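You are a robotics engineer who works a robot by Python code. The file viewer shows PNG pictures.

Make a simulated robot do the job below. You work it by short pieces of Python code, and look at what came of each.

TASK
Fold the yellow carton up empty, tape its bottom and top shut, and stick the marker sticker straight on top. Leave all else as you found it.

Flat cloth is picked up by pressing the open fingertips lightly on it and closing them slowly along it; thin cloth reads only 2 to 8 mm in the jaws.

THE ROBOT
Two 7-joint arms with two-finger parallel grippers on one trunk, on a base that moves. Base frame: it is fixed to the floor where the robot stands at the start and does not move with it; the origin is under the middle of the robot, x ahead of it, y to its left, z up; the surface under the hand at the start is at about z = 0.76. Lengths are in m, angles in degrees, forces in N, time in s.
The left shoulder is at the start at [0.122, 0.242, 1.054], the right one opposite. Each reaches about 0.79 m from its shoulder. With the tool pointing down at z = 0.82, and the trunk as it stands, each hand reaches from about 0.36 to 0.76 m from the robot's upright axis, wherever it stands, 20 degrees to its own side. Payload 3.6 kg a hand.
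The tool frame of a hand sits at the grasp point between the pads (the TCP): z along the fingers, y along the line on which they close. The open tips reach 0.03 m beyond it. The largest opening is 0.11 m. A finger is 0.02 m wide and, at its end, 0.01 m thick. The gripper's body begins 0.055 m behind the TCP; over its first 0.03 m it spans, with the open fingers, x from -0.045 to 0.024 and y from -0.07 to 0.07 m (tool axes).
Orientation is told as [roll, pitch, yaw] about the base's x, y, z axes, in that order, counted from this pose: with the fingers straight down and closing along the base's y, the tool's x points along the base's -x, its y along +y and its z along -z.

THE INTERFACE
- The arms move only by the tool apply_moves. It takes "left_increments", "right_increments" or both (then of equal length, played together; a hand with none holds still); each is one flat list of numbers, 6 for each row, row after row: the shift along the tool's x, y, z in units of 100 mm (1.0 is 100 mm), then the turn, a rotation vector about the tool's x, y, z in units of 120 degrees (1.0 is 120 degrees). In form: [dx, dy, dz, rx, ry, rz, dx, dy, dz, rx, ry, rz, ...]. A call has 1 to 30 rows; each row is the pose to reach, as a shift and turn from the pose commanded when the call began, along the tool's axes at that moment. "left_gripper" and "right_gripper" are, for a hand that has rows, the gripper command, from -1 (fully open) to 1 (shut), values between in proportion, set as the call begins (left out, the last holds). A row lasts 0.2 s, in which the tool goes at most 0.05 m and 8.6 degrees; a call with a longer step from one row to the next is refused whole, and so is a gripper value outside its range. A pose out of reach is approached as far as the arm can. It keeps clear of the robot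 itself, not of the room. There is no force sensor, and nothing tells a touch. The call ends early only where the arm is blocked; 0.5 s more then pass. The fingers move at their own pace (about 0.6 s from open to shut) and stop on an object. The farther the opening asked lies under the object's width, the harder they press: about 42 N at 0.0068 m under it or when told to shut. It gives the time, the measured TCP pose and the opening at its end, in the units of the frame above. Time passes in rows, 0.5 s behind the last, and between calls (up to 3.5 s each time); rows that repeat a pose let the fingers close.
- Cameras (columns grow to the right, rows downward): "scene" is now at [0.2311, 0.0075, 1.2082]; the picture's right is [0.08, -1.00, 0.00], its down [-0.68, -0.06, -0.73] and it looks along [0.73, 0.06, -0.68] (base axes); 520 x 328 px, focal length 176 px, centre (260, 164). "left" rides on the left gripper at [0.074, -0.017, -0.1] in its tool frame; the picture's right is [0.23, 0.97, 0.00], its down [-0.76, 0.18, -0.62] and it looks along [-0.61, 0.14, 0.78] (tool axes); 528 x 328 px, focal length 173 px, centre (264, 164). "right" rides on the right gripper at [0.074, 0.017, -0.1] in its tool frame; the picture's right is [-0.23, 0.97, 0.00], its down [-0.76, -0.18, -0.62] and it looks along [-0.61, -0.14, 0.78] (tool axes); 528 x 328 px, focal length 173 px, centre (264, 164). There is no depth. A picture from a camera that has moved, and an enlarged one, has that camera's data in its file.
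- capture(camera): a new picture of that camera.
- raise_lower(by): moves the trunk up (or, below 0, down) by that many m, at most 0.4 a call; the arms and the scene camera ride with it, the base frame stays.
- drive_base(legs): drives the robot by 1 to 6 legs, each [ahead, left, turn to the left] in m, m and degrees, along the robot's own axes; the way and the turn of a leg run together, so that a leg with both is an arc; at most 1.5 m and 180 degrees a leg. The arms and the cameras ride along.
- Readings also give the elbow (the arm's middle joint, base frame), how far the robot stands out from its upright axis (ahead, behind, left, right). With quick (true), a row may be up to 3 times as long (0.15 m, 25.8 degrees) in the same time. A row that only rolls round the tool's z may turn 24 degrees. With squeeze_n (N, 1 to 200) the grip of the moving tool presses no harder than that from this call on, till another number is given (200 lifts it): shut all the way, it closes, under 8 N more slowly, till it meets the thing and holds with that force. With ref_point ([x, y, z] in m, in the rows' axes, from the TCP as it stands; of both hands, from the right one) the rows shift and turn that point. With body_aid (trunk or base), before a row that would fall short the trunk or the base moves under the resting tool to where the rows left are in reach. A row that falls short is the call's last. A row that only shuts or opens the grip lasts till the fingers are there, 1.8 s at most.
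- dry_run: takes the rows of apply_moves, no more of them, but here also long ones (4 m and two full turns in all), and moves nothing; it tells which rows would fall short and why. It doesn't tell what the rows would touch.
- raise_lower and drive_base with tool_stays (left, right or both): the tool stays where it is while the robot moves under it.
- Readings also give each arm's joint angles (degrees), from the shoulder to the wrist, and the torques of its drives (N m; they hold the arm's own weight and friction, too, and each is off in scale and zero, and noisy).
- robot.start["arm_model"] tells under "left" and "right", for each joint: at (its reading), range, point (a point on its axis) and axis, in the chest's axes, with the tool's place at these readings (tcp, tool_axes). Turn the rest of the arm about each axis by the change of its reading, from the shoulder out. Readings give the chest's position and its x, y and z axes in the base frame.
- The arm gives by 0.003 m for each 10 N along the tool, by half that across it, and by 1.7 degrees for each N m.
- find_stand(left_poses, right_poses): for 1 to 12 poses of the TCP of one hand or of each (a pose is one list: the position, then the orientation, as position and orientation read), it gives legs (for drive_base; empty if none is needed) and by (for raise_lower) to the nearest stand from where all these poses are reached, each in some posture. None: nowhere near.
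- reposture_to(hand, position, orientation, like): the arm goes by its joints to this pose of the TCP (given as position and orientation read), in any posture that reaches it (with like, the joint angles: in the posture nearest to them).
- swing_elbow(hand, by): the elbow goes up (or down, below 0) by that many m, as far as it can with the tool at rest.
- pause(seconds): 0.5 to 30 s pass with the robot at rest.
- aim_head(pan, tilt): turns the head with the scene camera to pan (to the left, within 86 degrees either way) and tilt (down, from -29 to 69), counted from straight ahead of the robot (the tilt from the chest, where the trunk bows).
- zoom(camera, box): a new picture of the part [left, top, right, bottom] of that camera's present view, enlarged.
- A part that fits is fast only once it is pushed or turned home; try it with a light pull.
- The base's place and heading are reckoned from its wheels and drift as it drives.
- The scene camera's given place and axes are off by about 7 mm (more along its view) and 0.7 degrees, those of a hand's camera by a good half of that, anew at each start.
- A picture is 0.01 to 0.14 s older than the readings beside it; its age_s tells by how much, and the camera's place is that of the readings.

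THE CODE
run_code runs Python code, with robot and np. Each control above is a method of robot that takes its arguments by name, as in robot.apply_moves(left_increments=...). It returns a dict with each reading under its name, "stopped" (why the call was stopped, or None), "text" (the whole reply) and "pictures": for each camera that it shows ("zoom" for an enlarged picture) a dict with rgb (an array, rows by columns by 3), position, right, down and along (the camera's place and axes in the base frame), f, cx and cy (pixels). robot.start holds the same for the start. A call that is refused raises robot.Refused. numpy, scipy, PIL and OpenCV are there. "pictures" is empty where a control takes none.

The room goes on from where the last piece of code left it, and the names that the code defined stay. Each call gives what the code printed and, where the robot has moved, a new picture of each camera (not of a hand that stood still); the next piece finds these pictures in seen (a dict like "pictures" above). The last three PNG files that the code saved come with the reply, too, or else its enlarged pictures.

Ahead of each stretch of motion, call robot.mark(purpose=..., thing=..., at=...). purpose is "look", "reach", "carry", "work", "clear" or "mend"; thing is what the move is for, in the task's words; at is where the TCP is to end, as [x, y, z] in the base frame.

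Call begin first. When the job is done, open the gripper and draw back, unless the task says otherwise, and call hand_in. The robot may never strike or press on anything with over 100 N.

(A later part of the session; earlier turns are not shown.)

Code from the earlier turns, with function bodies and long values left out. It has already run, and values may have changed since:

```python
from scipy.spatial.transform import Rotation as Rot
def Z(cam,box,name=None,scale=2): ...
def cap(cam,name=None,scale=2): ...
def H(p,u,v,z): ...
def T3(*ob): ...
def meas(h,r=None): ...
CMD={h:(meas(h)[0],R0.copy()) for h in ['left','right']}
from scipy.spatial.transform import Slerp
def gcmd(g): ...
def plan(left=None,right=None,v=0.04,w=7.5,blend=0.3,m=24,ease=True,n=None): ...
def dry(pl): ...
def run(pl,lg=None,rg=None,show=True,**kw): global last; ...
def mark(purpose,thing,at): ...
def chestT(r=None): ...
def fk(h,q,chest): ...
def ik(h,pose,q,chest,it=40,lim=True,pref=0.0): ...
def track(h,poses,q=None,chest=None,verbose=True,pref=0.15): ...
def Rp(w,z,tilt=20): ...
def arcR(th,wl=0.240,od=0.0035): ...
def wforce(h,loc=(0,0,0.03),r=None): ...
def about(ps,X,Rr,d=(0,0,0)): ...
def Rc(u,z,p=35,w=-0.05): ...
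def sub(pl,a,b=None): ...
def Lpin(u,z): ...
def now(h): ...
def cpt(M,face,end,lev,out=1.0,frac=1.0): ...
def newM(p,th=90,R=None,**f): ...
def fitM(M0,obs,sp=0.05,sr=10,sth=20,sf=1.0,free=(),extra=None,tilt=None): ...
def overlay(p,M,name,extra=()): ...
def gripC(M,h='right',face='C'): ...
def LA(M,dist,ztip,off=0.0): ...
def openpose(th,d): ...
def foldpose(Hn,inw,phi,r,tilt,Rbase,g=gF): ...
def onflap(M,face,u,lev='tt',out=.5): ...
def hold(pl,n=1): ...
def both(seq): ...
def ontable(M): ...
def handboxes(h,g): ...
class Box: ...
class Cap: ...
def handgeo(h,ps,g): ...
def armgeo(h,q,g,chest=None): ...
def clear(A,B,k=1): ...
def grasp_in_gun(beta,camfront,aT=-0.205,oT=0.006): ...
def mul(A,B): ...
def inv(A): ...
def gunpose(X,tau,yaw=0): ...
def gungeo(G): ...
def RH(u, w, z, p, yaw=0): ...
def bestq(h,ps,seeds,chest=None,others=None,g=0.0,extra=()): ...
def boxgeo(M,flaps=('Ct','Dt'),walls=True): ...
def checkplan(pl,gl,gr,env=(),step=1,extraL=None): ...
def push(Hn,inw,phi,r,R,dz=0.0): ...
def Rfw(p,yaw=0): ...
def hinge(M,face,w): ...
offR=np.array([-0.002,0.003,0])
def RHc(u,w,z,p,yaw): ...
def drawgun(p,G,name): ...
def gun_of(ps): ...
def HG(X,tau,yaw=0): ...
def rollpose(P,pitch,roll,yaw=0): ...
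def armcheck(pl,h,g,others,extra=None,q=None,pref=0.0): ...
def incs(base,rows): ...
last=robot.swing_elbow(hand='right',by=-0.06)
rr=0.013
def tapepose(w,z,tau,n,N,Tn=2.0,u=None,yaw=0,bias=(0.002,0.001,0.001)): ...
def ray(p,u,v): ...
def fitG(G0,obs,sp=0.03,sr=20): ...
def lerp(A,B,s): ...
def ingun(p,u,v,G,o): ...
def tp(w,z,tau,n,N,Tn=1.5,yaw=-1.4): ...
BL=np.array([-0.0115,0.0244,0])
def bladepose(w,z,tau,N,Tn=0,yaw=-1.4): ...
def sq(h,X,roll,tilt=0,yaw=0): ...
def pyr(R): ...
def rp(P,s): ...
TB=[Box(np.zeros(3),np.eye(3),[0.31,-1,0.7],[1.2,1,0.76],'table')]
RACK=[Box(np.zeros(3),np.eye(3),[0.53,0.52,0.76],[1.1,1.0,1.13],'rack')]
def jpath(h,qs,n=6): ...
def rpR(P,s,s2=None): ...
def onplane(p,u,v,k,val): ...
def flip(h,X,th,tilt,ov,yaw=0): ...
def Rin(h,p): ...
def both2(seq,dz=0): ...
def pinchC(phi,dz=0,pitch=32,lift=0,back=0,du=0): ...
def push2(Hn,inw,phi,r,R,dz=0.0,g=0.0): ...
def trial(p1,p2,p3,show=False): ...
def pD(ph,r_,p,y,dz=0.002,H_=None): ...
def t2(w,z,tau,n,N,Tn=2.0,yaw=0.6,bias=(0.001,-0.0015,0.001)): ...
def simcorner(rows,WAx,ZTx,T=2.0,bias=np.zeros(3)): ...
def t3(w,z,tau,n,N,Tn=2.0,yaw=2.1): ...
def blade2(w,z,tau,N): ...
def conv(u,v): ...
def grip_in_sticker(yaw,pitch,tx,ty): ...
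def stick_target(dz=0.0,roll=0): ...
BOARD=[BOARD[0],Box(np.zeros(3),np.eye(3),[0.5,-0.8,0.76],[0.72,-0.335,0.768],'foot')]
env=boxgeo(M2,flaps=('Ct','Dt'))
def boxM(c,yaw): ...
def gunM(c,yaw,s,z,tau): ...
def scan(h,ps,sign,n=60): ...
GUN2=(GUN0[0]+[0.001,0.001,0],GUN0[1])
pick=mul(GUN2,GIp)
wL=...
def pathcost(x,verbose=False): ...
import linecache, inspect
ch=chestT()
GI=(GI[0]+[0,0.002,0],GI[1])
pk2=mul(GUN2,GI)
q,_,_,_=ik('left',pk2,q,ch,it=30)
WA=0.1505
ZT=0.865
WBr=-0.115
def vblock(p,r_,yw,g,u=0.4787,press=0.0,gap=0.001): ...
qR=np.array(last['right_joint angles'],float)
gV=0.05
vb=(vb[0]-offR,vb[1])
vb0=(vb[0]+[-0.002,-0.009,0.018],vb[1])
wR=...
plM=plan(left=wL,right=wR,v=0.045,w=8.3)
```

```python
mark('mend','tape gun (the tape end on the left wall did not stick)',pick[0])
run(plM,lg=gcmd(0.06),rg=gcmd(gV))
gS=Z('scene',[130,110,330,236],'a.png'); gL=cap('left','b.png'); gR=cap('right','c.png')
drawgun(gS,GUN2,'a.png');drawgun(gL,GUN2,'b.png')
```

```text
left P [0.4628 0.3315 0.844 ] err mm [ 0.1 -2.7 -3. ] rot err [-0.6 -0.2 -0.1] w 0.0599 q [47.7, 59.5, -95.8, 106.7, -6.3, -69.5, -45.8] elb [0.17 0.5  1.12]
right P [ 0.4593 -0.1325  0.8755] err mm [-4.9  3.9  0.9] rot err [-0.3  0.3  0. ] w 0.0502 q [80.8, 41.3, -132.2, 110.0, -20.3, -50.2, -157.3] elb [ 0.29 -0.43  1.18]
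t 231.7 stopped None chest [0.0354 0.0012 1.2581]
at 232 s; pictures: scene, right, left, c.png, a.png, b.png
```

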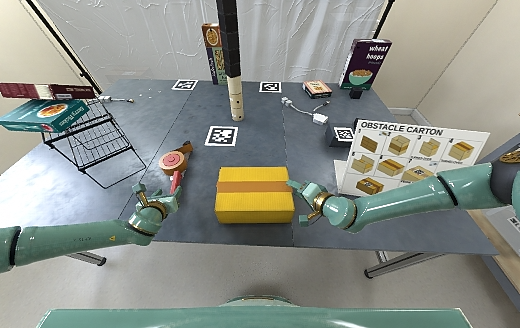

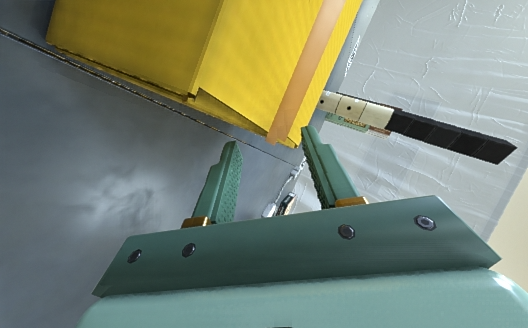

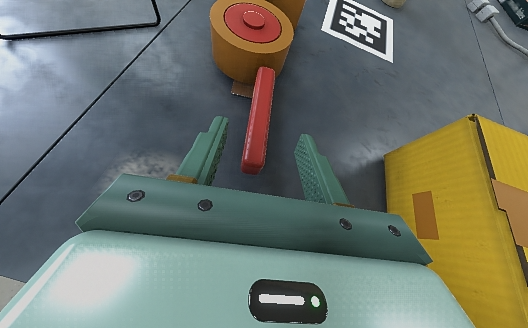

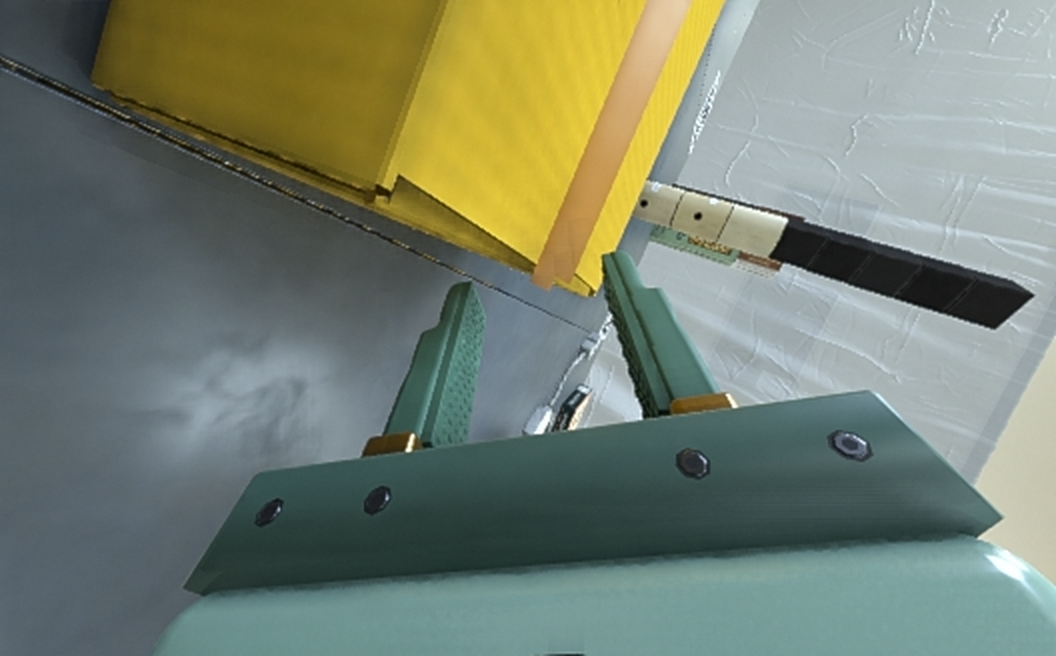

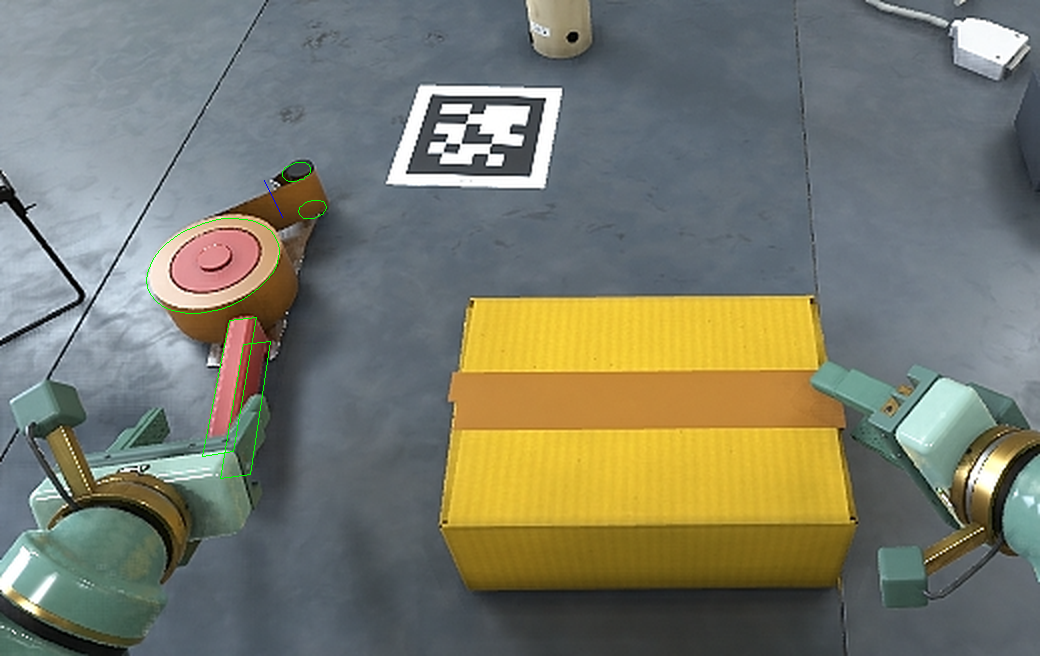

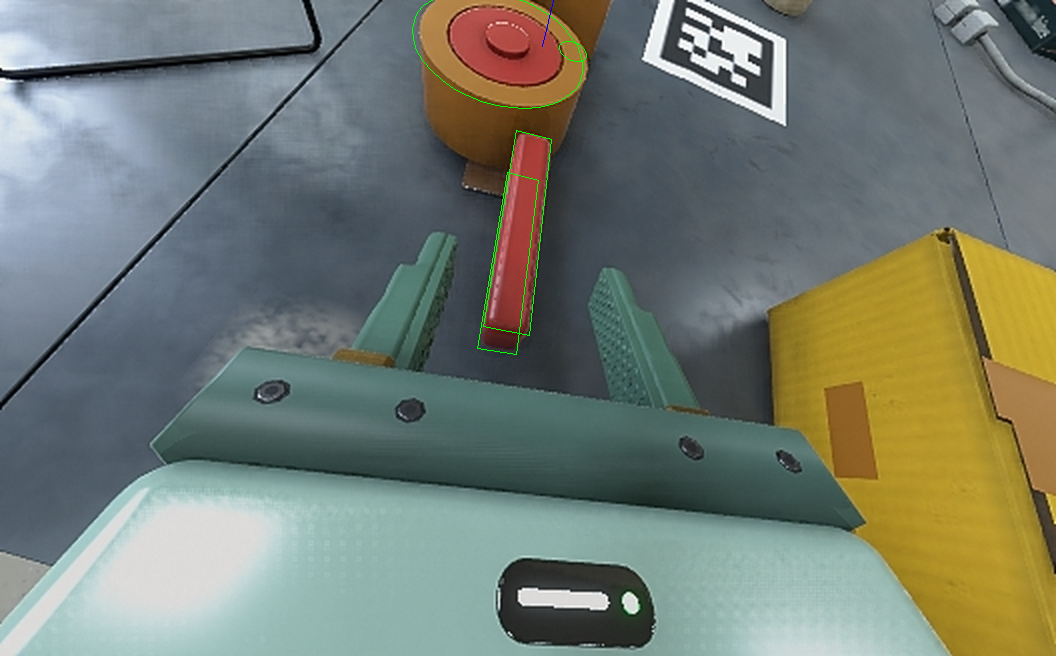

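```python
print('near right top',H(gR,378,197,0.859),'bottom',H(gR,94,85,0.76),'far right',H(gR,592,295,0.859))
print('left far top',H(gL,937,234,0.859),'left far bottom',H(gL,768,311,0.76), T3((gL,947,232),(gS,471,299)))
pk=(pick[0]+[-0.0012,0.002,0.0015],pick[1])
vb=(vb[0]+[0.002,-0.001,-0.0005],vb[1])
pl=plan(left=[(pk[0]-0.025*pk[1][:,2]+[0,0,0.005],pk[1]),pk],right=[(vb[0]+[0,-0.001,0.009],vb[1]),vb],v=0.024)
run(pl,show=False)
run({'left':[pk]},lg=1.0)
Hm=meas('left'); g_=mul(inv(GUN2),Hm); print('hand in gun',g_[0])
gL=cap('left','b.png'); gR=cap('right','c.png')
GI=grasp_in_gun(60,True,aT=g_[0][0],oT=g_[0][2]); GI=(GI[0]+[0,0.002,0],GI[1]); drawgun(gL,gun_of(Hm),'b.png')
```

```text
near right top [ 0.3896 -0.1174  0.859 ] bottom [ 0.3861 -0.1172  0.76  ] far right [ 0.5811 -0.1072  0.859 ]
left far top [0.5689 0.1534 0.859 ] left far bottom [0.5706 0.1518 0.76  ] (array([0.5691, 0.1531, 0.8631]), [0.0015, 0.0015])
left P [0.5134 0.3416 0.792 ] err mm [ 0.6 -3.  -1.5] rot err [-0.3 -0.1  0. ] w 0.0222 q [49.2, 49.1, -97.8, 85.3, -12.0, -58.1, -42.4] elb [0.2  0.46 1.09]
right P [ 0.4652 -0.1263  0.8605] err mm [-3.   2.1  4.4] rot err [ 0.3 -0.2 -0.3] w 0.0507 q [77.7, 39.1, -130.9, 105.8, -22.8, -49.9, -155.0] elb [ 0.29 -0.42  1.16]
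t 234.2 stopped None chest [0.034  0.0017 1.2579]
hand in gun [-0.2507  0.0282  0.004 ]
at 234 s; pictures: scene, right, left, c.png, b.png
```

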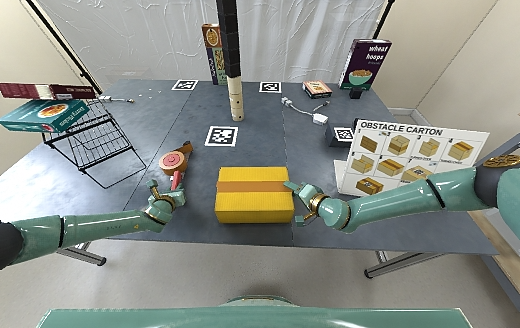

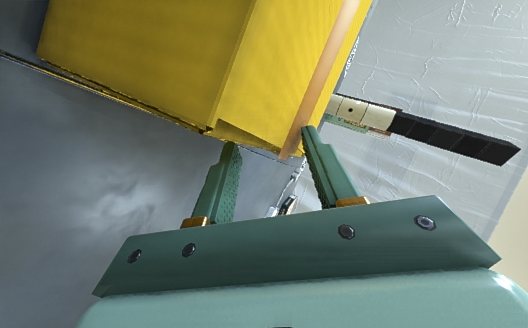

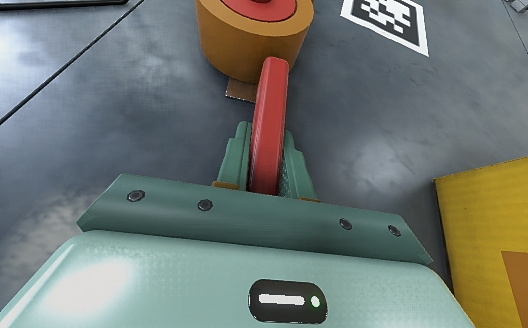

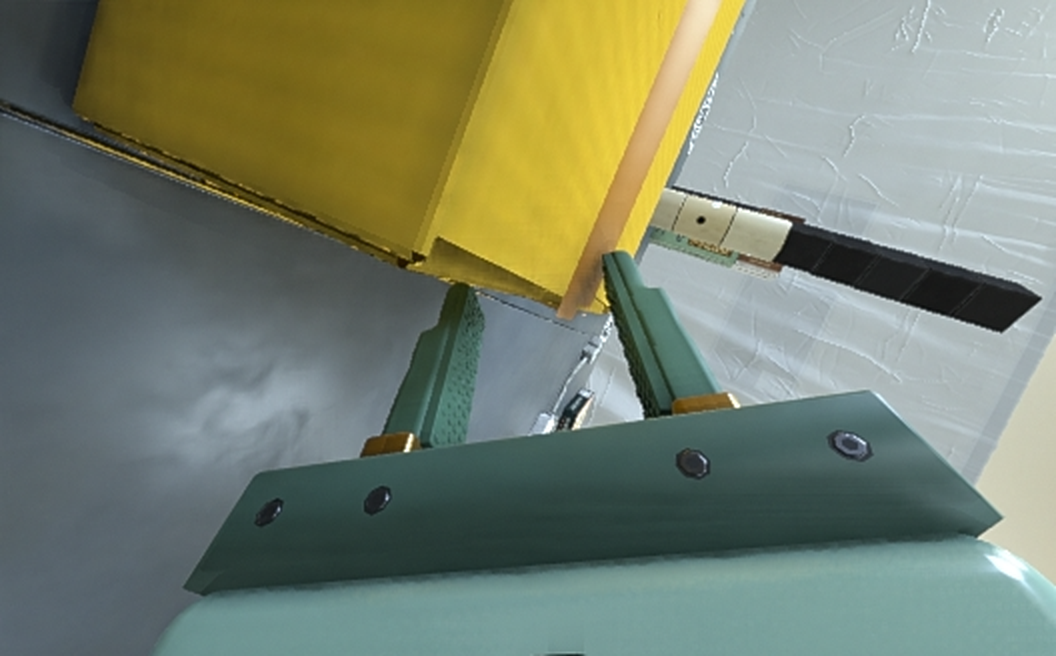

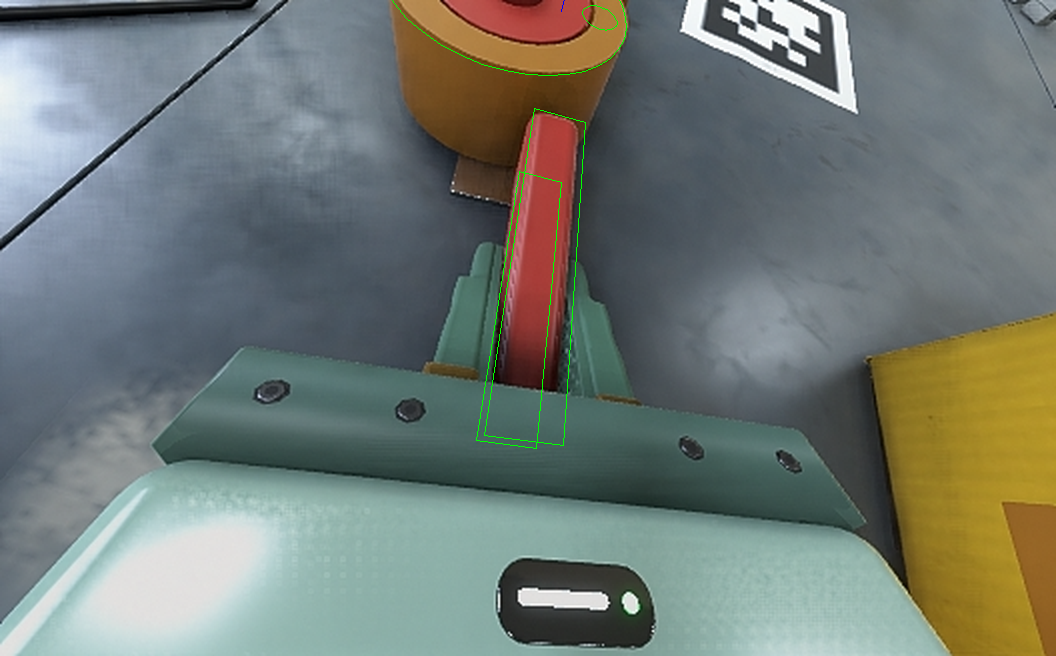

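```python
Pk,Rk=CMD['left']; ZT=0.865; WA=0.151
preT=HG((0.4775,0.112,ZT+rr+0.014),50,1)
m1_=HG((0.505,0.113,0.92),50,1)
r3=rollpose((0.512,0.29,1.07),40,-85,-20)
m0=Slerp([0,1],Rot.from_matrix([r3[1],m1_[1]]))(0.55).as_matrix()
wp=[(Pk+[0,0,0.04],Rk),rollpose((0.51,0.32,0.96),38,-20,0),r3,(np.array([0.505,0.268,1.115]),m0),m1_,preT]
plc=plan(left=wp,v=0.045,w=8.3)
qS=armcheck(sub(plc,1),'left',0.022,{'box':env,'right':armgeo('right',last['right_joint angles'],gV),'rack':RACK,'table':TB},extra=lambda ps:gungeo(gun_of(ps))); dry(plc)
print(np.round([gun_of(p)[0] for p in plc['left']],2))
```

```text
3 [ 68  68 -91 118  30 -57 -57] e 0.000 elb [0.18 0.52 1.19] wr [0.36 0.32 1.09]
7 [ 75  72 -85 121  53 -52 -45] e 0.000 elb [0.17 0.53 1.22] wr [0.37 0.33 1.16]
11 [ 79  73 -80 122  70 -56 -23] e 0.000 elb [0.17 0.53 1.23] wr [0.38 0.34 1.21]
15 [ 82  71 -78 120  85 -61   2] e 0.000 elb [0.18 0.53 1.23] wr [0.39 0.33 1.24]
19 [ 84  71 -77 117  97 -62  27] e 0.000 elb [0.18 0.53 1.24] wr [0.4  0.34 1.26]
23 [ 84  71 -76 116 104 -58  51] e 0.000 elb [0.18 0.53 1.24] wr [0.41 0.35 1.26]
27 [ 80  76 -78 122  99 -48  70] e 0.000 elb [0.15 0.54 1.24] wr [0.37 0.35 1.23]
{'box': ((0.007, 'g.nose', 'Ct'), 27), 'right': ((0.169, 'g.nose', 'r.f1'), 27), 'rack': ((0.066, 'g.roll', 'rack'), 0), 'table': ((0.057, 'g.roll', 'table'), 0)}
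DRY 29 every row is in reach
[[0.77 0.35 0.81]
 [0.76 0.35 0.85]
 [0.76 0.34 0.88]
 [0.76 0.34 0.91]
 [0.76 0.34 0.93]
 [0.76 0.34 0.94]
 [0.75 0.34 0.94]
 [0.75 0.34 0.95]
 [0.74 0.34 0.95]
 [0.74 0.34 0.95]
 [0.73 0.34 0.95]
 [0.72 0.34 0.94]
 [0.71 0.34 0.93]
 [0.69 0.34 0.92]
 [0.67 0.34 0.91]
 [0.66 0.33 0.9 ]
 [0.64 0.32 0.89]
 [0.62 0.31 0.88]
 [0.6  0.3  0.88]
 [0.59 0.28 0.87]
 [0.57 0.26 0.87]
 [0.56 0.24 0.87]
 [0.54 0.22 0.88]
 [0.53 0.2  0.88]
 [0.52 0.18 0.89]
 [0.51 0.15 0.9 ]
 [0.51 0.13 0.91]
 [0.49 0.11 0.91]
 [0.48 0.11 0.89]]
at 234 s; pictures: scene
```

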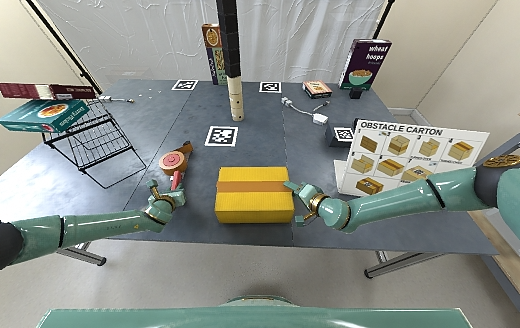

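```python
wp=[(Pk+[0,0,0.04],Rk),rollpose((0.51,0.32,0.965),38,-20,0),(r3[0]+[0,0,0.008],r3[1]),(np.array([0.505,0.268,1.13]),m0),(m1_[0]+[0,0,0.005],m1_[1]),preT]
plc=plan(left=wp,v=0.045,w=8.3)
mark('mend','tape gun (to the left end of the seam)',preT[0])
run(plc)
G=gun_of(meas('left')); print(G[0],G[1].T,last['left_joint torques']); tq0=np.array(last['left_joint torques'])
gS=Z('scene',[170,140,280,220],'a.png'); gL=cap('left','b.png'); gR=cap('right','c.png')
drawgun(gS,G,'a.png');drawgun(gL,G,'b.png');drawgun(gR,G,'c.png')
```

```text
left P [0.4728 0.2506 1.1029] err mm [ 1.7  1.3 -1.1] rot err [-0.1  0.1 -0.1] w 0.0222 q [82.5, 76.4, -81.1, 122.2, 99.6, -46.8, 69.2] elb [0.15 0.54 1.24]
right P [ 0.4653 -0.1262  0.8604] err mm [-2.9  2.2  4.3] rot err [ 0.3 -0.2 -0.3] w 0.0507 q [77.9, 39.2, -130.9, 106.1, -22.6, -49.9, -155.2] elb [ 0.29 -0.42  1.16]
t 240.6 stopped None chest [0.0348 0.0018 1.257 ]
[0.4787 0.1128 0.8912] [[ 0.0096 -0.6445 -0.7646]
 [ 0.0136 -0.7644  0.6446]
 [-0.9999 -0.0166  0.0014]] [12.91, 1.22, 12.7, -0.04, 0.34, 1.4, 0.19]
at 241 s; pictures: scene, left, a.png, b.png, c.png
```

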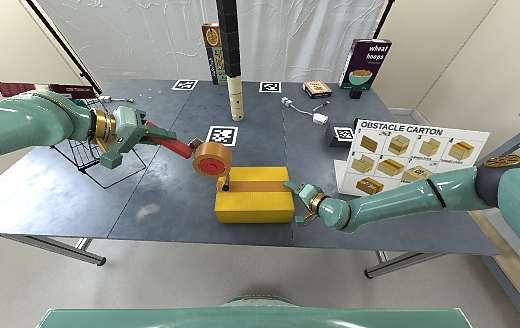

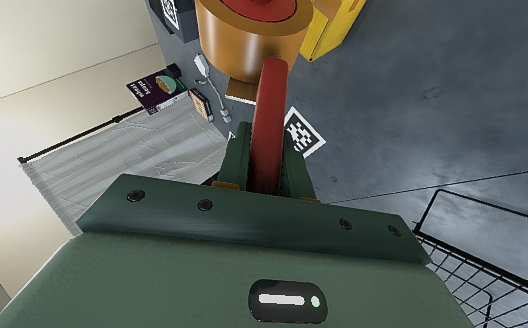

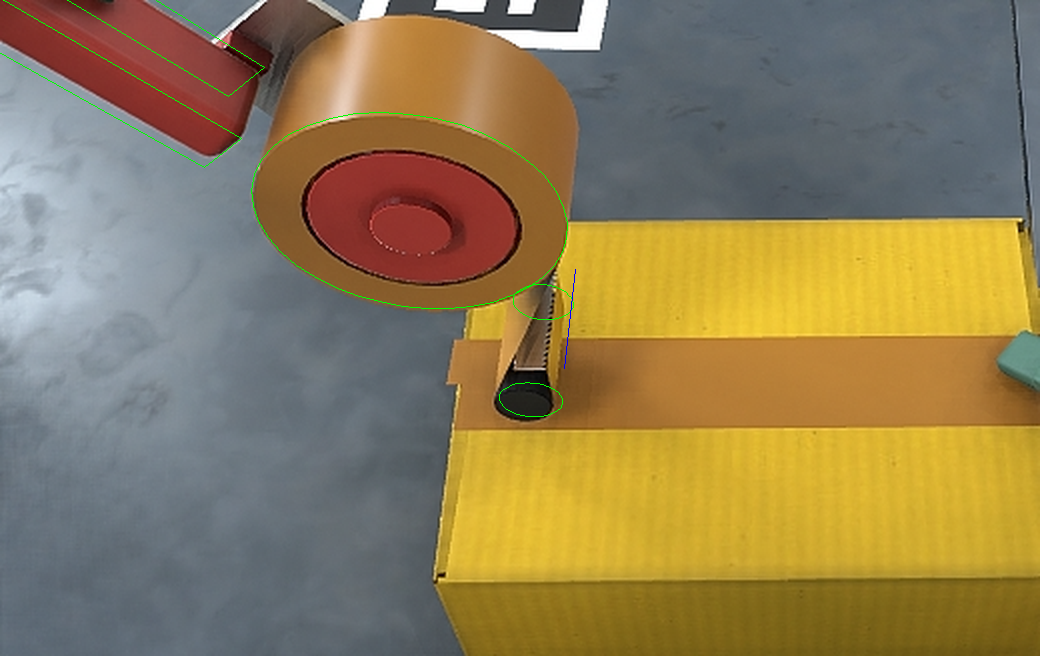

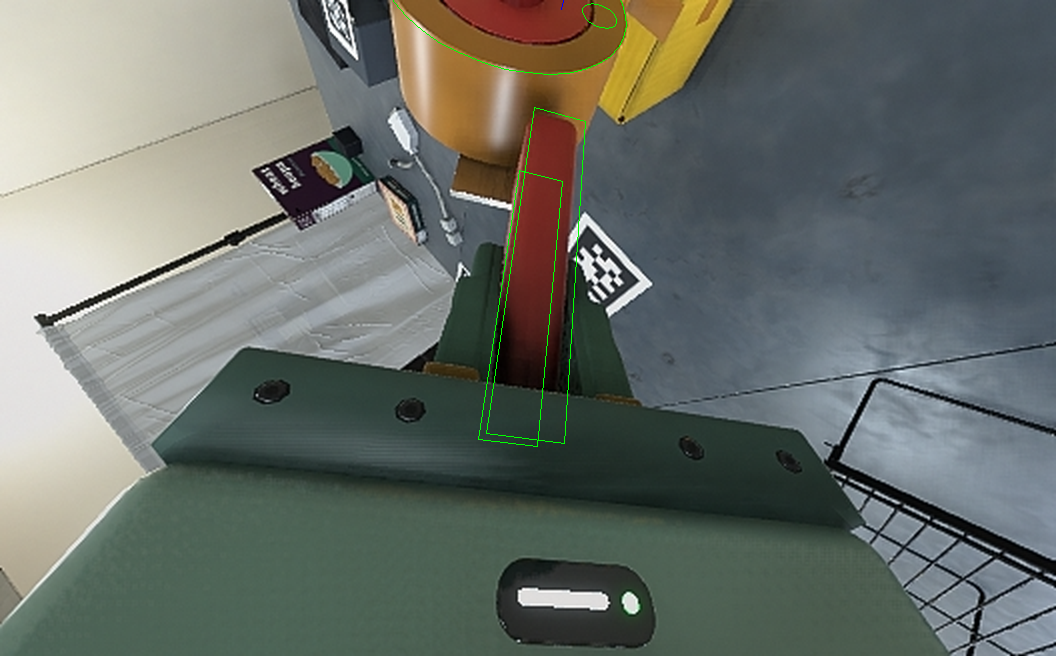

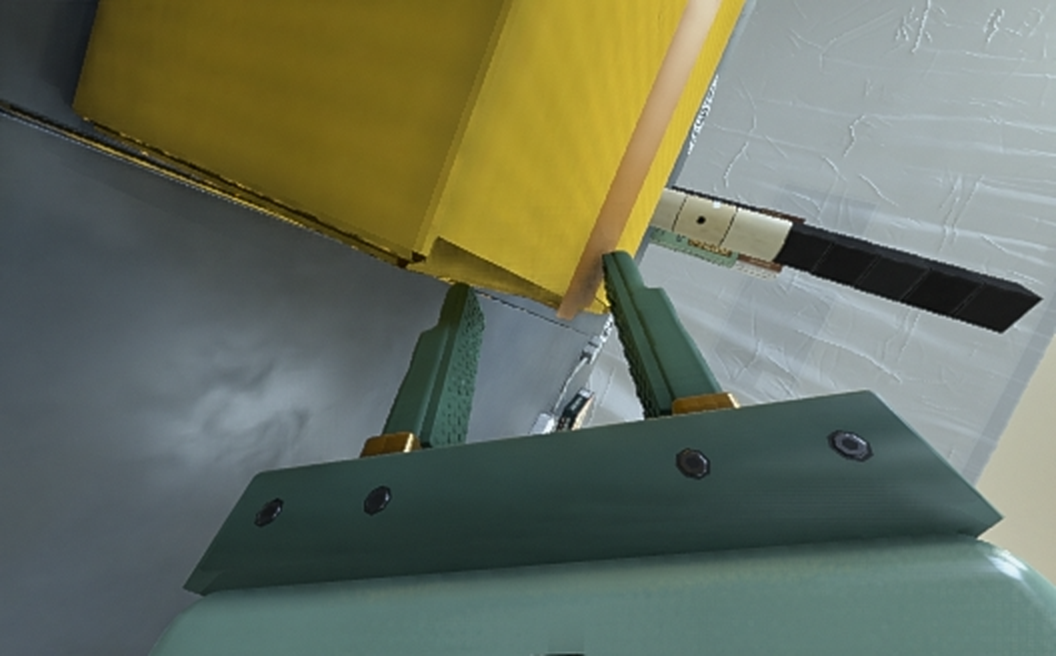

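```python
def t4(w,z,tau,n,N,Tn=2.0,yaw=1.5): return tapepose(w,z,tau,n,N,Tn,u=0.4775,yaw=yaw,bias=(0.001,0.0005,-0.001))
WE=0.151; WM=0.148
wpD0=[t4(0.114,ZT+rr,53,(0,1),6,0,1),t4(WE-0.003,ZT+rr,51.5,(0,1),4.7,2,1)]
wpD1=[t4(WE+0.0115,ZT+0.009,48,(1,1),1.5,2.5),t4(WE+0.0165,ZT-0.003,44,(1,0),0.5,3),t4(WE+0.016,ZT-0.011,41,(1,0),0,0)]
wpD2=[t4(WM+rr,ZT-0.013,40,(1,0),7.5,2)]
plD=plan(left=wpD0+wpD1,v=0.012,w=2.5,blend=0.15)
sv=dict(CMD); CMD['left']=plD['left'][-1]; plD2=plan(left=wpD2,v=0.008,w=2,blend=0.15); CMD['left']=plD2['left'][-1]
plD3=plan(left=[t4(WM+rr,0.779,39,(1,0),7.5,2)],v=0.012); CMD.update(sv)
allD={'left':plD['left']+plD2['left']+plD3['left']}
for dw in (-0.003,0,0.003): print(dw,[(float(a),float(b),c,d) for a,b,c,d in simcorner(allD['left'],WM+dw,ZT-0.001,bias=np.array([0.001,0.0005,-0.001]))])
armcheck(allD,'left',0.022,{'rack':RACK}); dry(allD)
```

```text
-0.003 [(0.1189, 0.877, 'N -6.9', 'Fb 2.9'), (0.1189, 0.877, 'N 5.2', 'Fb -3.0'), (0.127, 0.877, 'N 3.8', 'Fb -3.6'), (0.1363, 0.877, 'N 3.6', 'Fb -3.8'), (0.146, 0.877, 'N 3.8', 'Fb -3.8'), (0.1543, 0.8731, 'N -2.6', 'Fb -2.1'), (0.155, 0.8723, 'N -11.3', 'Fb -3.4'), (0.1556, 0.8715, 'N -14.7', 'Fb -4.7'), (0.1568, 0.8695, 'N -11.3', 'Fb -5.6'), (0.1576, 0.8673, 'N -9.9', 'Fb -6.4'), (0.158, 0.8643, 'N -7.0', 'Fb -6.0'), (0.158, 0.8625, 'N -6.3', 'Fb -5.6'), (0.158, 0.8601, 'N -3.6', 'Fb -3.6'), (0.158, 0.8562, 'N 2.1', 'Fb -0.0'), (0.158, 0.8544, 'N 4.7', 'Fb 1.6'), (0.158, 0.8487, 'N 4.8', 'Fb 1.6'), (0.158, 0.8382, 'N 4.7', 'Fb 1.6'), (0.158, 0.8277, 'N 4.6', 'Fb 1.6'), (0.158, 0.8172, 'N 4.5', 'Fb 1.6'), (0.158, 0.807, 'N 4.7', 'Fb 1.5'), (0.158, 0.7965, 'N 4.6', 'Fb 1.5'), (0.158, 0.786, 'N 4.5', 'Fb 1.5'), (0.158, 0.7842, 'N 7.9', 'Fb 0.5')]
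0 [(0.1189, 0.877, 'N -6.9', 'Fb 2.9'), (0.1189, 0.877, 'N 5.2', 'Fb -3.0'), (0.127, 0.877, 'N 3.8', 'Fb -3.6'), (0.1363, 0.877, 'N 3.6', 'Fb -3.8'), (0.1459, 0.877, 'N 3.9', 'Fb -3.8'), (0.1553, 0.8748, 'N 3.3', 'Fb -2.3'), (0.1578, 0.8725, 'N -5.5', 'Fb -2.5'), (0.1586, 0.8715, 'N -8.8', 'Fb -3.7'), (0.1601, 0.8688, 'N -6.1', 'Fb -4.3'), (0.1609, 0.8658, 'N -6.1', 'Fb -4.9'), (0.161, 0.8619, 'N -4.5', 'Fb -4.3'), (0.161, 0.8601, 'N -3.7', 'Fb -3.9'), (0.161, 0.8577, 'N -0.9', 'Fb -1.8'), (0.161, 0.8538, 'N 4.9', 'Fb 1.7'), (0.161, 0.852, 'N 7.5', 'Fb 3.3'), (0.161, 0.846, 'N 7.2', 'Fb 3.4'), (0.161, 0.8358, 'N 7.5', 'Fb 3.3'), (0.161, 0.8253, 'N 7.4', 'Fb 3.3'), (0.161, 0.8148, 'N 7.3', 'Fb 3.3'), (0.161, 0.8043, 'N 7.2', 'Fb 3.3'), (0.161, 0.7941, 'N 7.5', 'Fb 3.2'), (0.161, 0.7842, 'N 8.1', 'Fb 3.0'), (0.161, 0.7842, 'N 13.6', 'Fb 1.3')]
0.003 [(0.1189, 0.877, 'N -6.9', 'Fb 2.9'), (0.1189, 0.877, 'N 5.2', 'Fb -3.0'), (0.127, 0.877, 'N 3.8', 'Fb -3.6'), (0.1363, 0.877, 'N 3.6', 'Fb -3.8'), (0.1459, 0.877, 'N 3.9', 'Fb -3.8'), (0.1523, 0.8769, 'N 4.3', 'Fb -3.9'), (0.1603, 0.8731, 'N 0.6', 'Fb -1.8'), (0.1618, 0.8713, 'N -3.1', 'Fb -2.6'), (0.1636, 0.8673, 'N -2.1', 'Fb -2.7'), (0.164, 0.864, 'N -3.1', 'Fb -3.3'), (0.164, 0.8595, 'N -2.0', 'Fb -2.5'), (0.164, 0.8577, 'N -1.1', 'Fb -2.2'), (0.164, 0.8553, 'N 1.7', 'Fb -0.1'), (0.164, 0.8514, 'N 7.6', 'Fb 3.4'), (0.164, 0.8493, 'N 9.9', 'Fb 5.1'), (0.164, 0.8436, 'N 9.9', 'Fb 5.1'), (0.164, 0.8331, 'N 9.9', 'Fb 5.1'), (0.164, 0.8229, 'N 10.2', 'Fb 5.0'), (0.164, 0.8124, 'N 10.1', 'Fb 5.0'), (0.164, 0.8019, 'N 10.1', 'Fb 5.0'), (0.164, 0.7914, 'N 10.0', 'Fb 5.0'), (0.164, 0.7842, 'N 13.8', 'Fb 3.8'), (0.164, 0.7842, 'N 19.3', 'Fb 2.2')]
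3 [ 81  79 -82 121 101 -46  64] e 0.000 elb [0.14 0.54 1.24] wr [0.37 0.37 1.22]
7 [ 77  84 -82 116 116 -40  44] e 0.000 elb [0.12 0.55 1.24] wr [0.37 0.42 1.2 ]
11 [ 71  84 -83 109 136 -34  18] e 0.000 elb [0.11 0.55 1.23] wr [0.37 0.46 1.15]
15 [ 70  83 -84 110 136 -32  17] e 0.000 elb [0.11 0.55 1.23] wr [0.37 0.45 1.14]
19 [ 63  81 -84 105 144 -28   3] e 0.000 elb [0.12 0.55 1.22] wr [0.37 0.45 1.1 ]
22 [ 59  78 -83 102 150 -27  -5] e 0.000 elb [0.13 0.54 1.2 ] wr [0.37 0.45 1.07]
{'rack': ((0.116, 'l.body', 'rack'), 11)}
DRY 23 every row is in reach
at 241 s; pictures: scene
```

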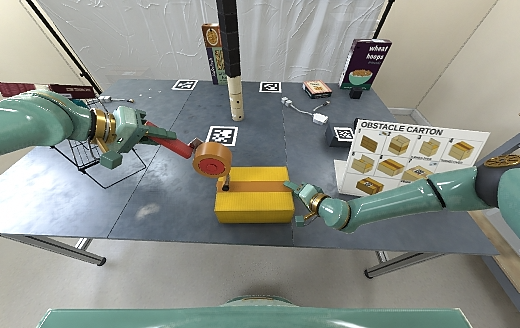

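```python
wpD0=[t4(0.114,ZT+rr,53,(0,1),7,0,1),t4(0.124,ZT+rr,53,(0,1),6.5,2,1),t4(WE-0.004,ZT+rr,51.5,(0,1),5.2,2,1)]
wpD1=[t4(WE+0.0115,ZT+0.009,48.5,(1,1),1.5,2.5),t4(WE+0.0165,ZT-0.003,45,(1,0),0.5,3),t4(WE+0.016,ZT-0.011,42.5,(1,0),0,0)]
wpD2=[t4(WM+rr,ZT-0.013,42,(1,0),7.0,2)]
plD=plan(left=wpD0+wpD1,v=0.012,w=2.5,blend=0.15)
mark('mend','tape gun (tape over the left edge and down the left wall)',t4(WM+rr,0.779,42,(1,0),7.5,2)[0])
run(plD)
G=gun_of(meas('left')); Gc=gun_of(CMD['left']); e0=G[0]-Gc[0]; print('free',G[0],e0,last['left_joint torques']); tq0=np.array(last['left_joint torques'])
assert G[0][2]<ZT-0.004 and last['left_width']<0.0228
run(plan(left=wpD2,v=0.008,w=2))
G=gun_of(meas('left')); Gc=gun_of(CMD['left']); d=G[0]-Gc[0]-e0
def force(d,Rg): return (d@Rg[:,0])/0.00035*Rg[:,0]+(d@Rg[:,1])/0.0022*Rg[:,1]
print('pressed',G[0],d,'F',force(d,G[1]),np.array(last['left_joint torques'])-tq0)
gS=Z('scene',[190,160,250,220],'a.png'); gL=cap('left','b.png'); drawgun(gS,G,'a.png')
```

```text
left P [0.4695 0.332  1.0436] err mm [ 1.3  1.8 -3.6] rot err [-0.3 -0.  -0.2] w 0.0222 q [69.4, 84.0, -81.2, 109.8, 132.4, -34.5, 21.9] elb [0.11 0.55 1.23]
right P [ 0.4654 -0.1262  0.8604] err mm [-2.8  2.2  4.3] rot err [ 0.3 -0.2 -0.3] w 0.0507 q [77.9, 39.2, -130.9, 106.1, -22.6, -49.9, -155.2] elb [ 0.29 -0.42  1.16]
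t 243.2 stopped None chest [0.0348 0.0019 1.257 ]
free [0.4772 0.1671 0.8523] [ 0.0007  0.0006 -0.0027] [11.77, 5.52, 12.0, 1.04, 0.95, 1.0, 0.25]
left P [0.4701 0.3237 1.0428] err mm [ 1.7  4.2 -4.7] rot err [ 0.9 -0.1  0.1] w 0.0222 q [70.0, 83.5, -81.8, 111.3, 127.2, -33.3, 26.5] elb [0.11 0.55 1.23]
right P [ 0.4654 -0.1262  0.8605] err mm [-2.8  2.2  4.4] rot err [ 0.2 -0.3 -0.2] w 0.0504 q [77.9, 39.3, -130.9, 106.2, -22.6, -50.0, -155.2] elb [ 0.29 -0.42  1.16]
t 244.1 stopped None chest [0.0351 0.0018 1.2571]
pressed [0.479  0.1614 0.8494] [ 0.0016  0.0068 -0.0047] F [-0.1729  6.0847  0.7051] [-0.37 -2.75  0.29  1.59  1.04  0.56  0.22]
at 244 s; pictures: scene, left, b.png, a.png
```

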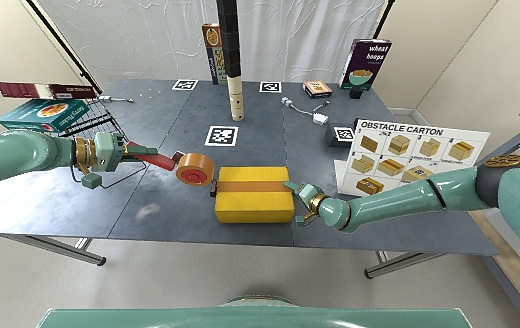

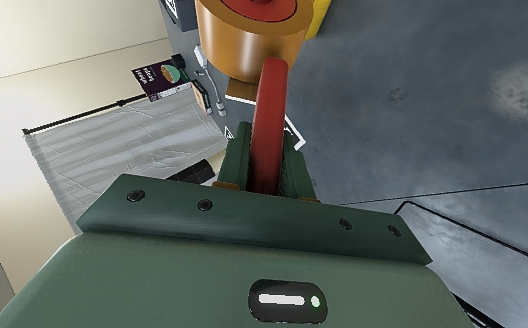

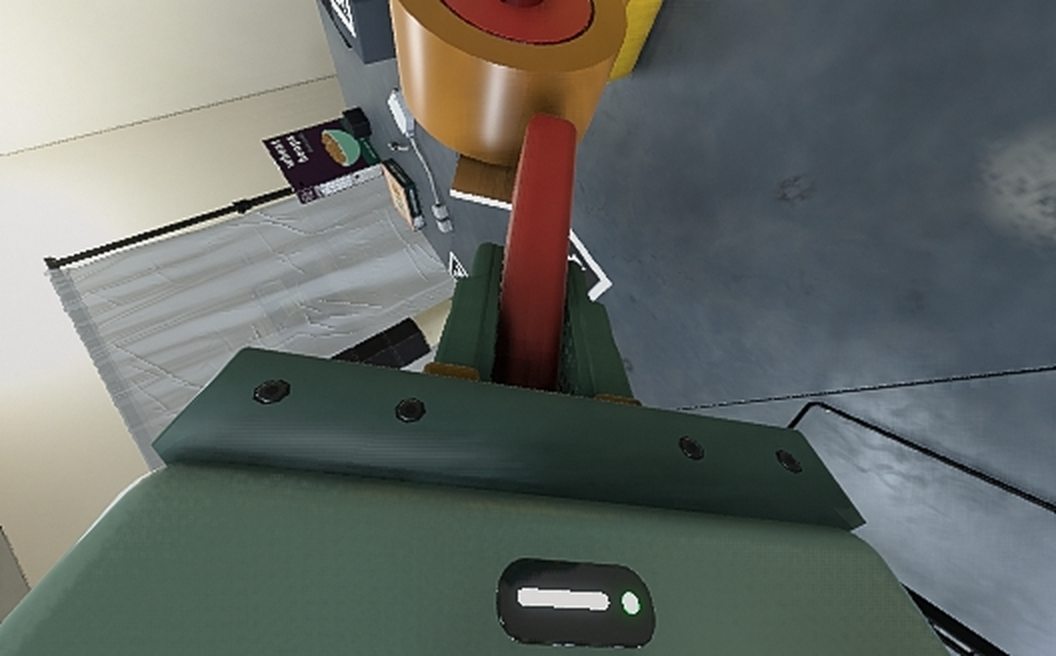

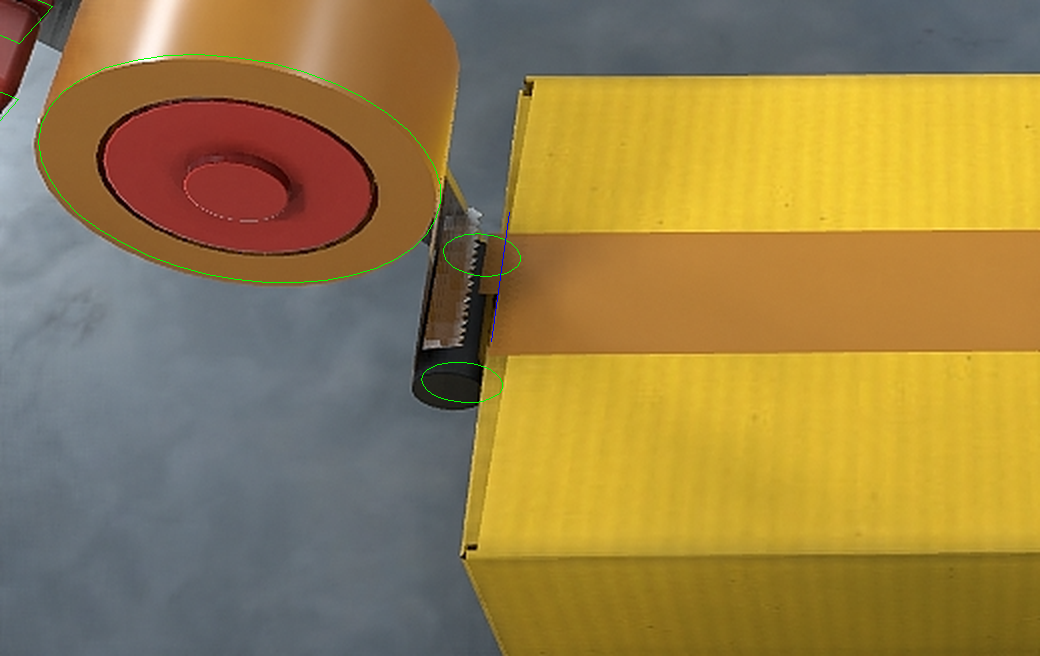

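```python
plD3=plan(left=[t4(WM+rr,0.838,42,(1,0),7.4,2),t4(WM+rr,0.7805,42,(1,0),7.4,2)],v=0.0095,blend=0.1)
qq=armcheck(plD3,'left',0.022,{}); dry(plD3)
run(plD3)
G=gun_of(meas('left')); Gc=gun_of(CMD['left']); d=G[0]-Gc[0]-e0
print('pressed',G[0],d,'F',force(d,G[1]),np.array(last['left_joint torques'])-tq0)
gS=Z('scene',[190,160,250,220],'a.png'); gL=cap('left','b.png'); drawgun(gS,G,'a.png')
```

```text
3 [ 67  82 -83 110 130 -29  20] e 0.000 elb [0.12 0.55 1.22] wr [0.37 0.44 1.13]
7 [ 62  79 -83 106 133 -25  11] e 0.000 elb [0.13 0.54 1.21] wr [0.37 0.44 1.09]
8 [ 61  79 -83 106 134 -25  10] e 0.000 elb [0.13 0.54 1.21] wr [0.37 0.44 1.09]
{}
DRY 9 every row is in reach
left P [0.47   0.3244 0.9728] err mm [ 1.7  5.3 -3.6] rot err [ 0.7 -0.2  0.1] w 0.0222 q [60.3, 78.6, -82.5, 105.0, 133.7, -25.2, 9.2] elb [0.13 0.55 1.21]
right P [ 0.4654 -0.1262  0.8605] err mm [-2.8  2.2  4.4] rot err [ 0.2 -0.3 -0.2] w 0.0504 q [77.9, 39.3, -130.9, 106.1, -22.6, -50.0, -155.2] elb [ 0.29 -0.42  1.16]
t 246.2 stopped None chest [0.035  0.0019 1.2571]
pressed [0.4793 0.1615 0.7799] [ 0.0019  0.0073 -0.003 ] F [-0.2695  8.9521  3.8698] [-0.19 -3.59 -1.19  2.38  0.67 -0.31  0.22]
at 246 s; pictures: scene, left, b.png, a.png
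```

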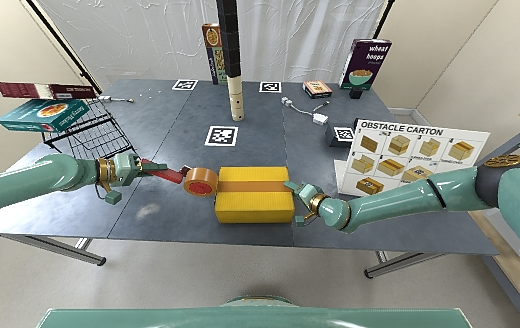

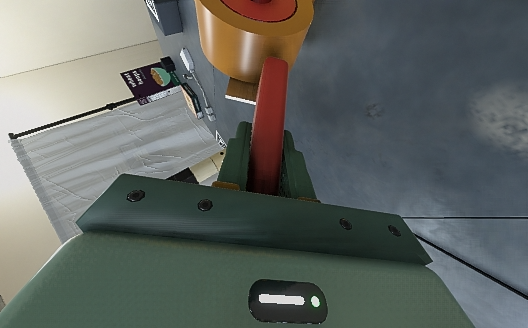

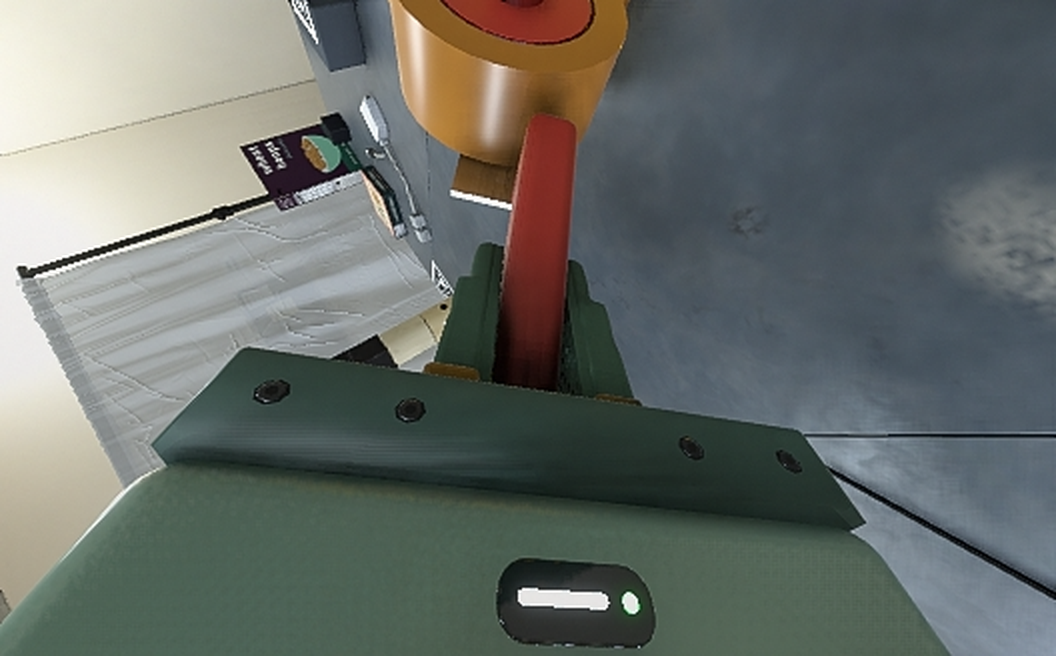

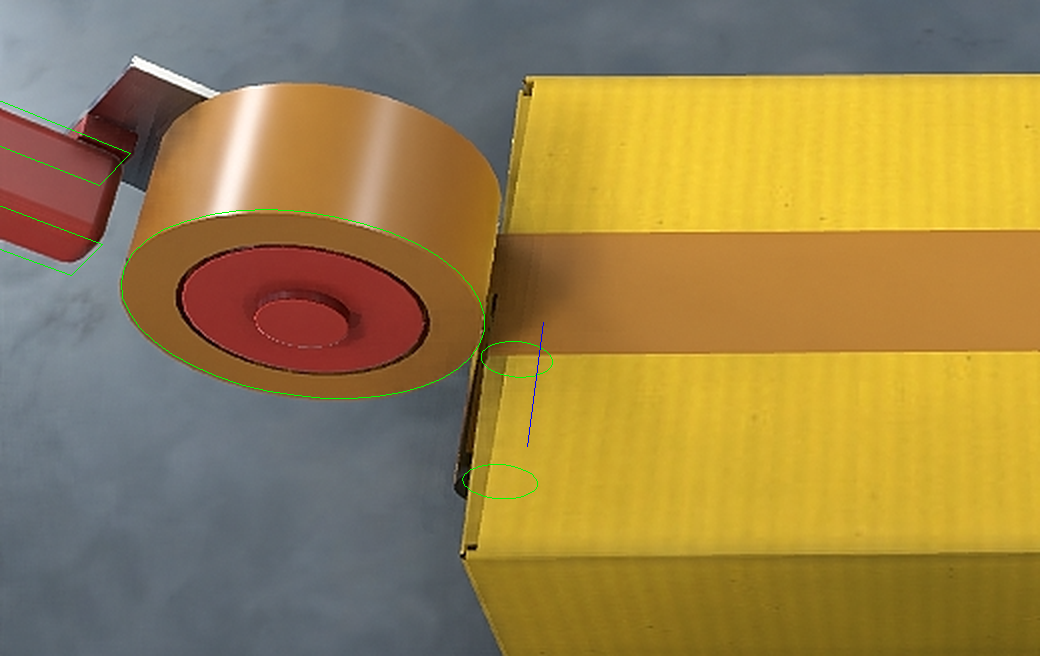

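```python
def blade4(w,z,tau,N):
    Rg=gunpose((0,0,0),tau)[1]; d=Rg@BL; return t4(w-d[1],z-d[2],tau,(1,0),N,0)
zb=0.831
Pq,Rq=CMD['left']; low=(Pq+[0,0.0005,-0.004],Rq)
run({'left':[low]},show=False); G=gun_of(meas('left')); print('lowest',G[0])
wpE=[t4(WM+rr,0.792,44,(1,0),2.5,-1),t4(WM+rr,0.807,48,(1,0),2.5,-1),blade4(WM,zb,55,4),blade4(WM,zb-0.002,63,4.5),blade4(WM,zb-0.003,72,4)]
plE=plan(left=wpE,v=0.02,w=4.5,blend=0.2)
armcheck(plE,'left',0.022,{}); dry(plE)
mark('mend','tape gun (cut the tape)',wpE[-1][0])
run(plE)
G=gun_of(meas('left')); Gc=gun_of(CMD['left']); d=G[0]-Gc[0]-e0
print(G[0],d,'F',force(d,G[1]),'tau',np.degrees(np.arcsin(-G[1][2,0])),last['left_joint torques'])
gS=Z('scene',[190,160,250,220],'a.png')
```

```text
lowest [0.4809 0.1626 0.7779]
3 [ 77  78 -89 118  94 -36  58] e 0.000 elb [0.14 0.54 1.23] wr [0.37 0.38 1.16]
7 [ 87  64 -89 126  80 -68  95] e 0.000 elb [0.22 0.51 1.23] wr [0.37 0.27 1.21]
8 [ 88  61 -90 126  80 -72  98] e 0.000 elb [0.23 0.5  1.23] wr [0.38 0.26 1.22]
{}
DRY 9 every row is in reach
left P [0.4742 0.2168 1.066 ] err mm [2.7 9.8 5.3] rot err [ 2.7 -0.9  0.3] w 0.0221 q [89.6, 61.3, -91.0, 126.2, 79.6, -74.1, 98.4] elb [0.23 0.5  1.24]
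right P [ 0.4645 -0.1264  0.8605] err mm [-3.7  2.   4.4] rot err [ 0.3 -0.4 -0.4] w 0.0507 q [77.3, 39.1, -130.7, 105.3, -23.2, -50.0, -154.6] elb [ 0.29 -0.42  1.16]
t 248.9 stopped None chest [0.0329 0.003  1.2598]
[0.4836 0.1808 0.8161] [0.0062 0.0212 0.006 ] F [-1.0143 16.6298 28.7389] tau 74.66990470029485 [7.61, -5.55, 6.97, 3.37, 2.01, 4.18, 0.85]
at 249 s; pictures: scene, left, a.png
```

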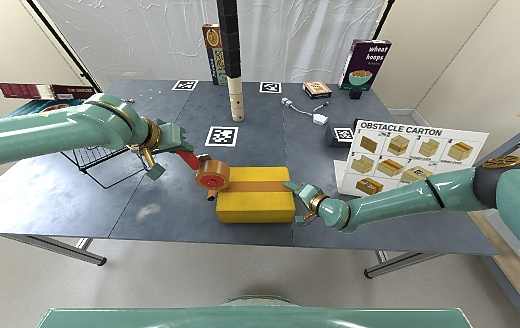

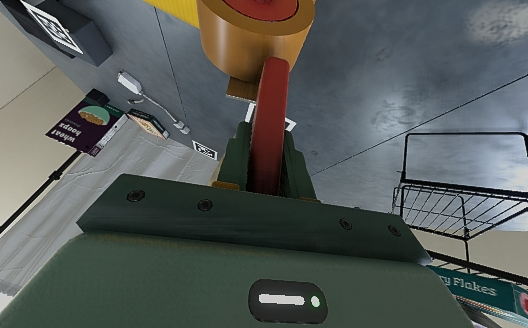

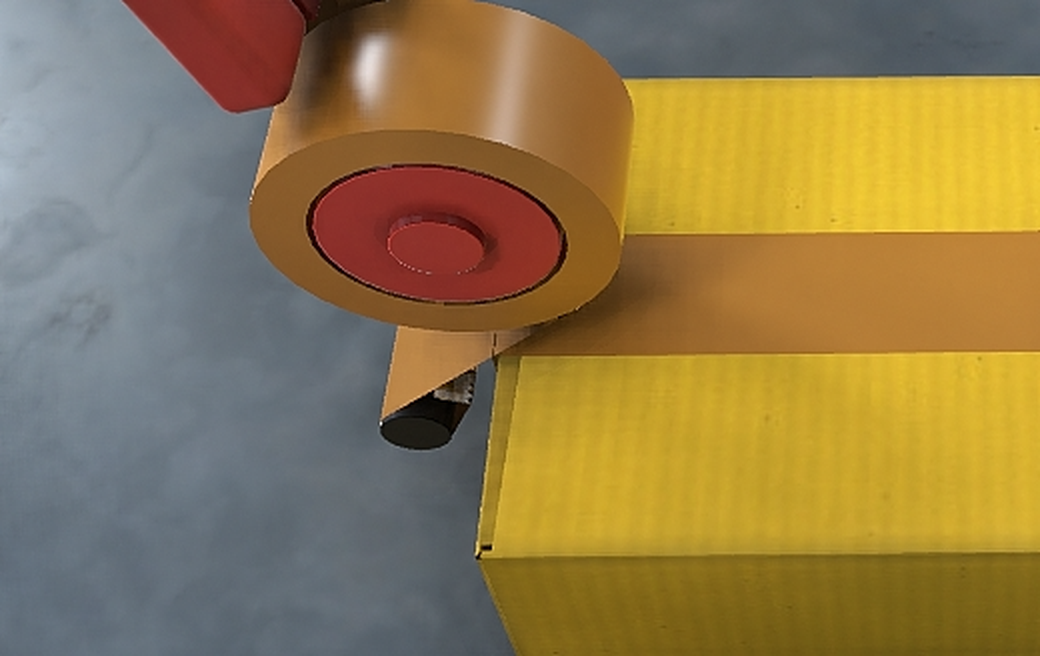

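```python
mS=Z('scene',[190,150,310,230],'a.png'); gR=cap('right','b.png'); drawgun(mS,gun_of(meas('left')),'a.png')
print('near-left',H(gS,478,556,0.861),'before',H(gS,463,556,0.861))
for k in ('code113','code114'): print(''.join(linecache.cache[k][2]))
```

```text
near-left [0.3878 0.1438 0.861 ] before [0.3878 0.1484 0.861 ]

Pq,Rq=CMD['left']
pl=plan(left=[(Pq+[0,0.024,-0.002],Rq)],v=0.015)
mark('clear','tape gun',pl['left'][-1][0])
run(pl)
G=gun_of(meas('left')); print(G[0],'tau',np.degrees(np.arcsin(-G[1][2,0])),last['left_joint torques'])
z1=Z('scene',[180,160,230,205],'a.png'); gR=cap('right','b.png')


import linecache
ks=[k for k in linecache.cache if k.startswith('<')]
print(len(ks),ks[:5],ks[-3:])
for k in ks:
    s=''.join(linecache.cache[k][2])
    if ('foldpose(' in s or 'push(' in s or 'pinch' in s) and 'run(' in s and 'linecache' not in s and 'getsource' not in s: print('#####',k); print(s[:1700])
at 249 s; pictures: b.png, a.png
```

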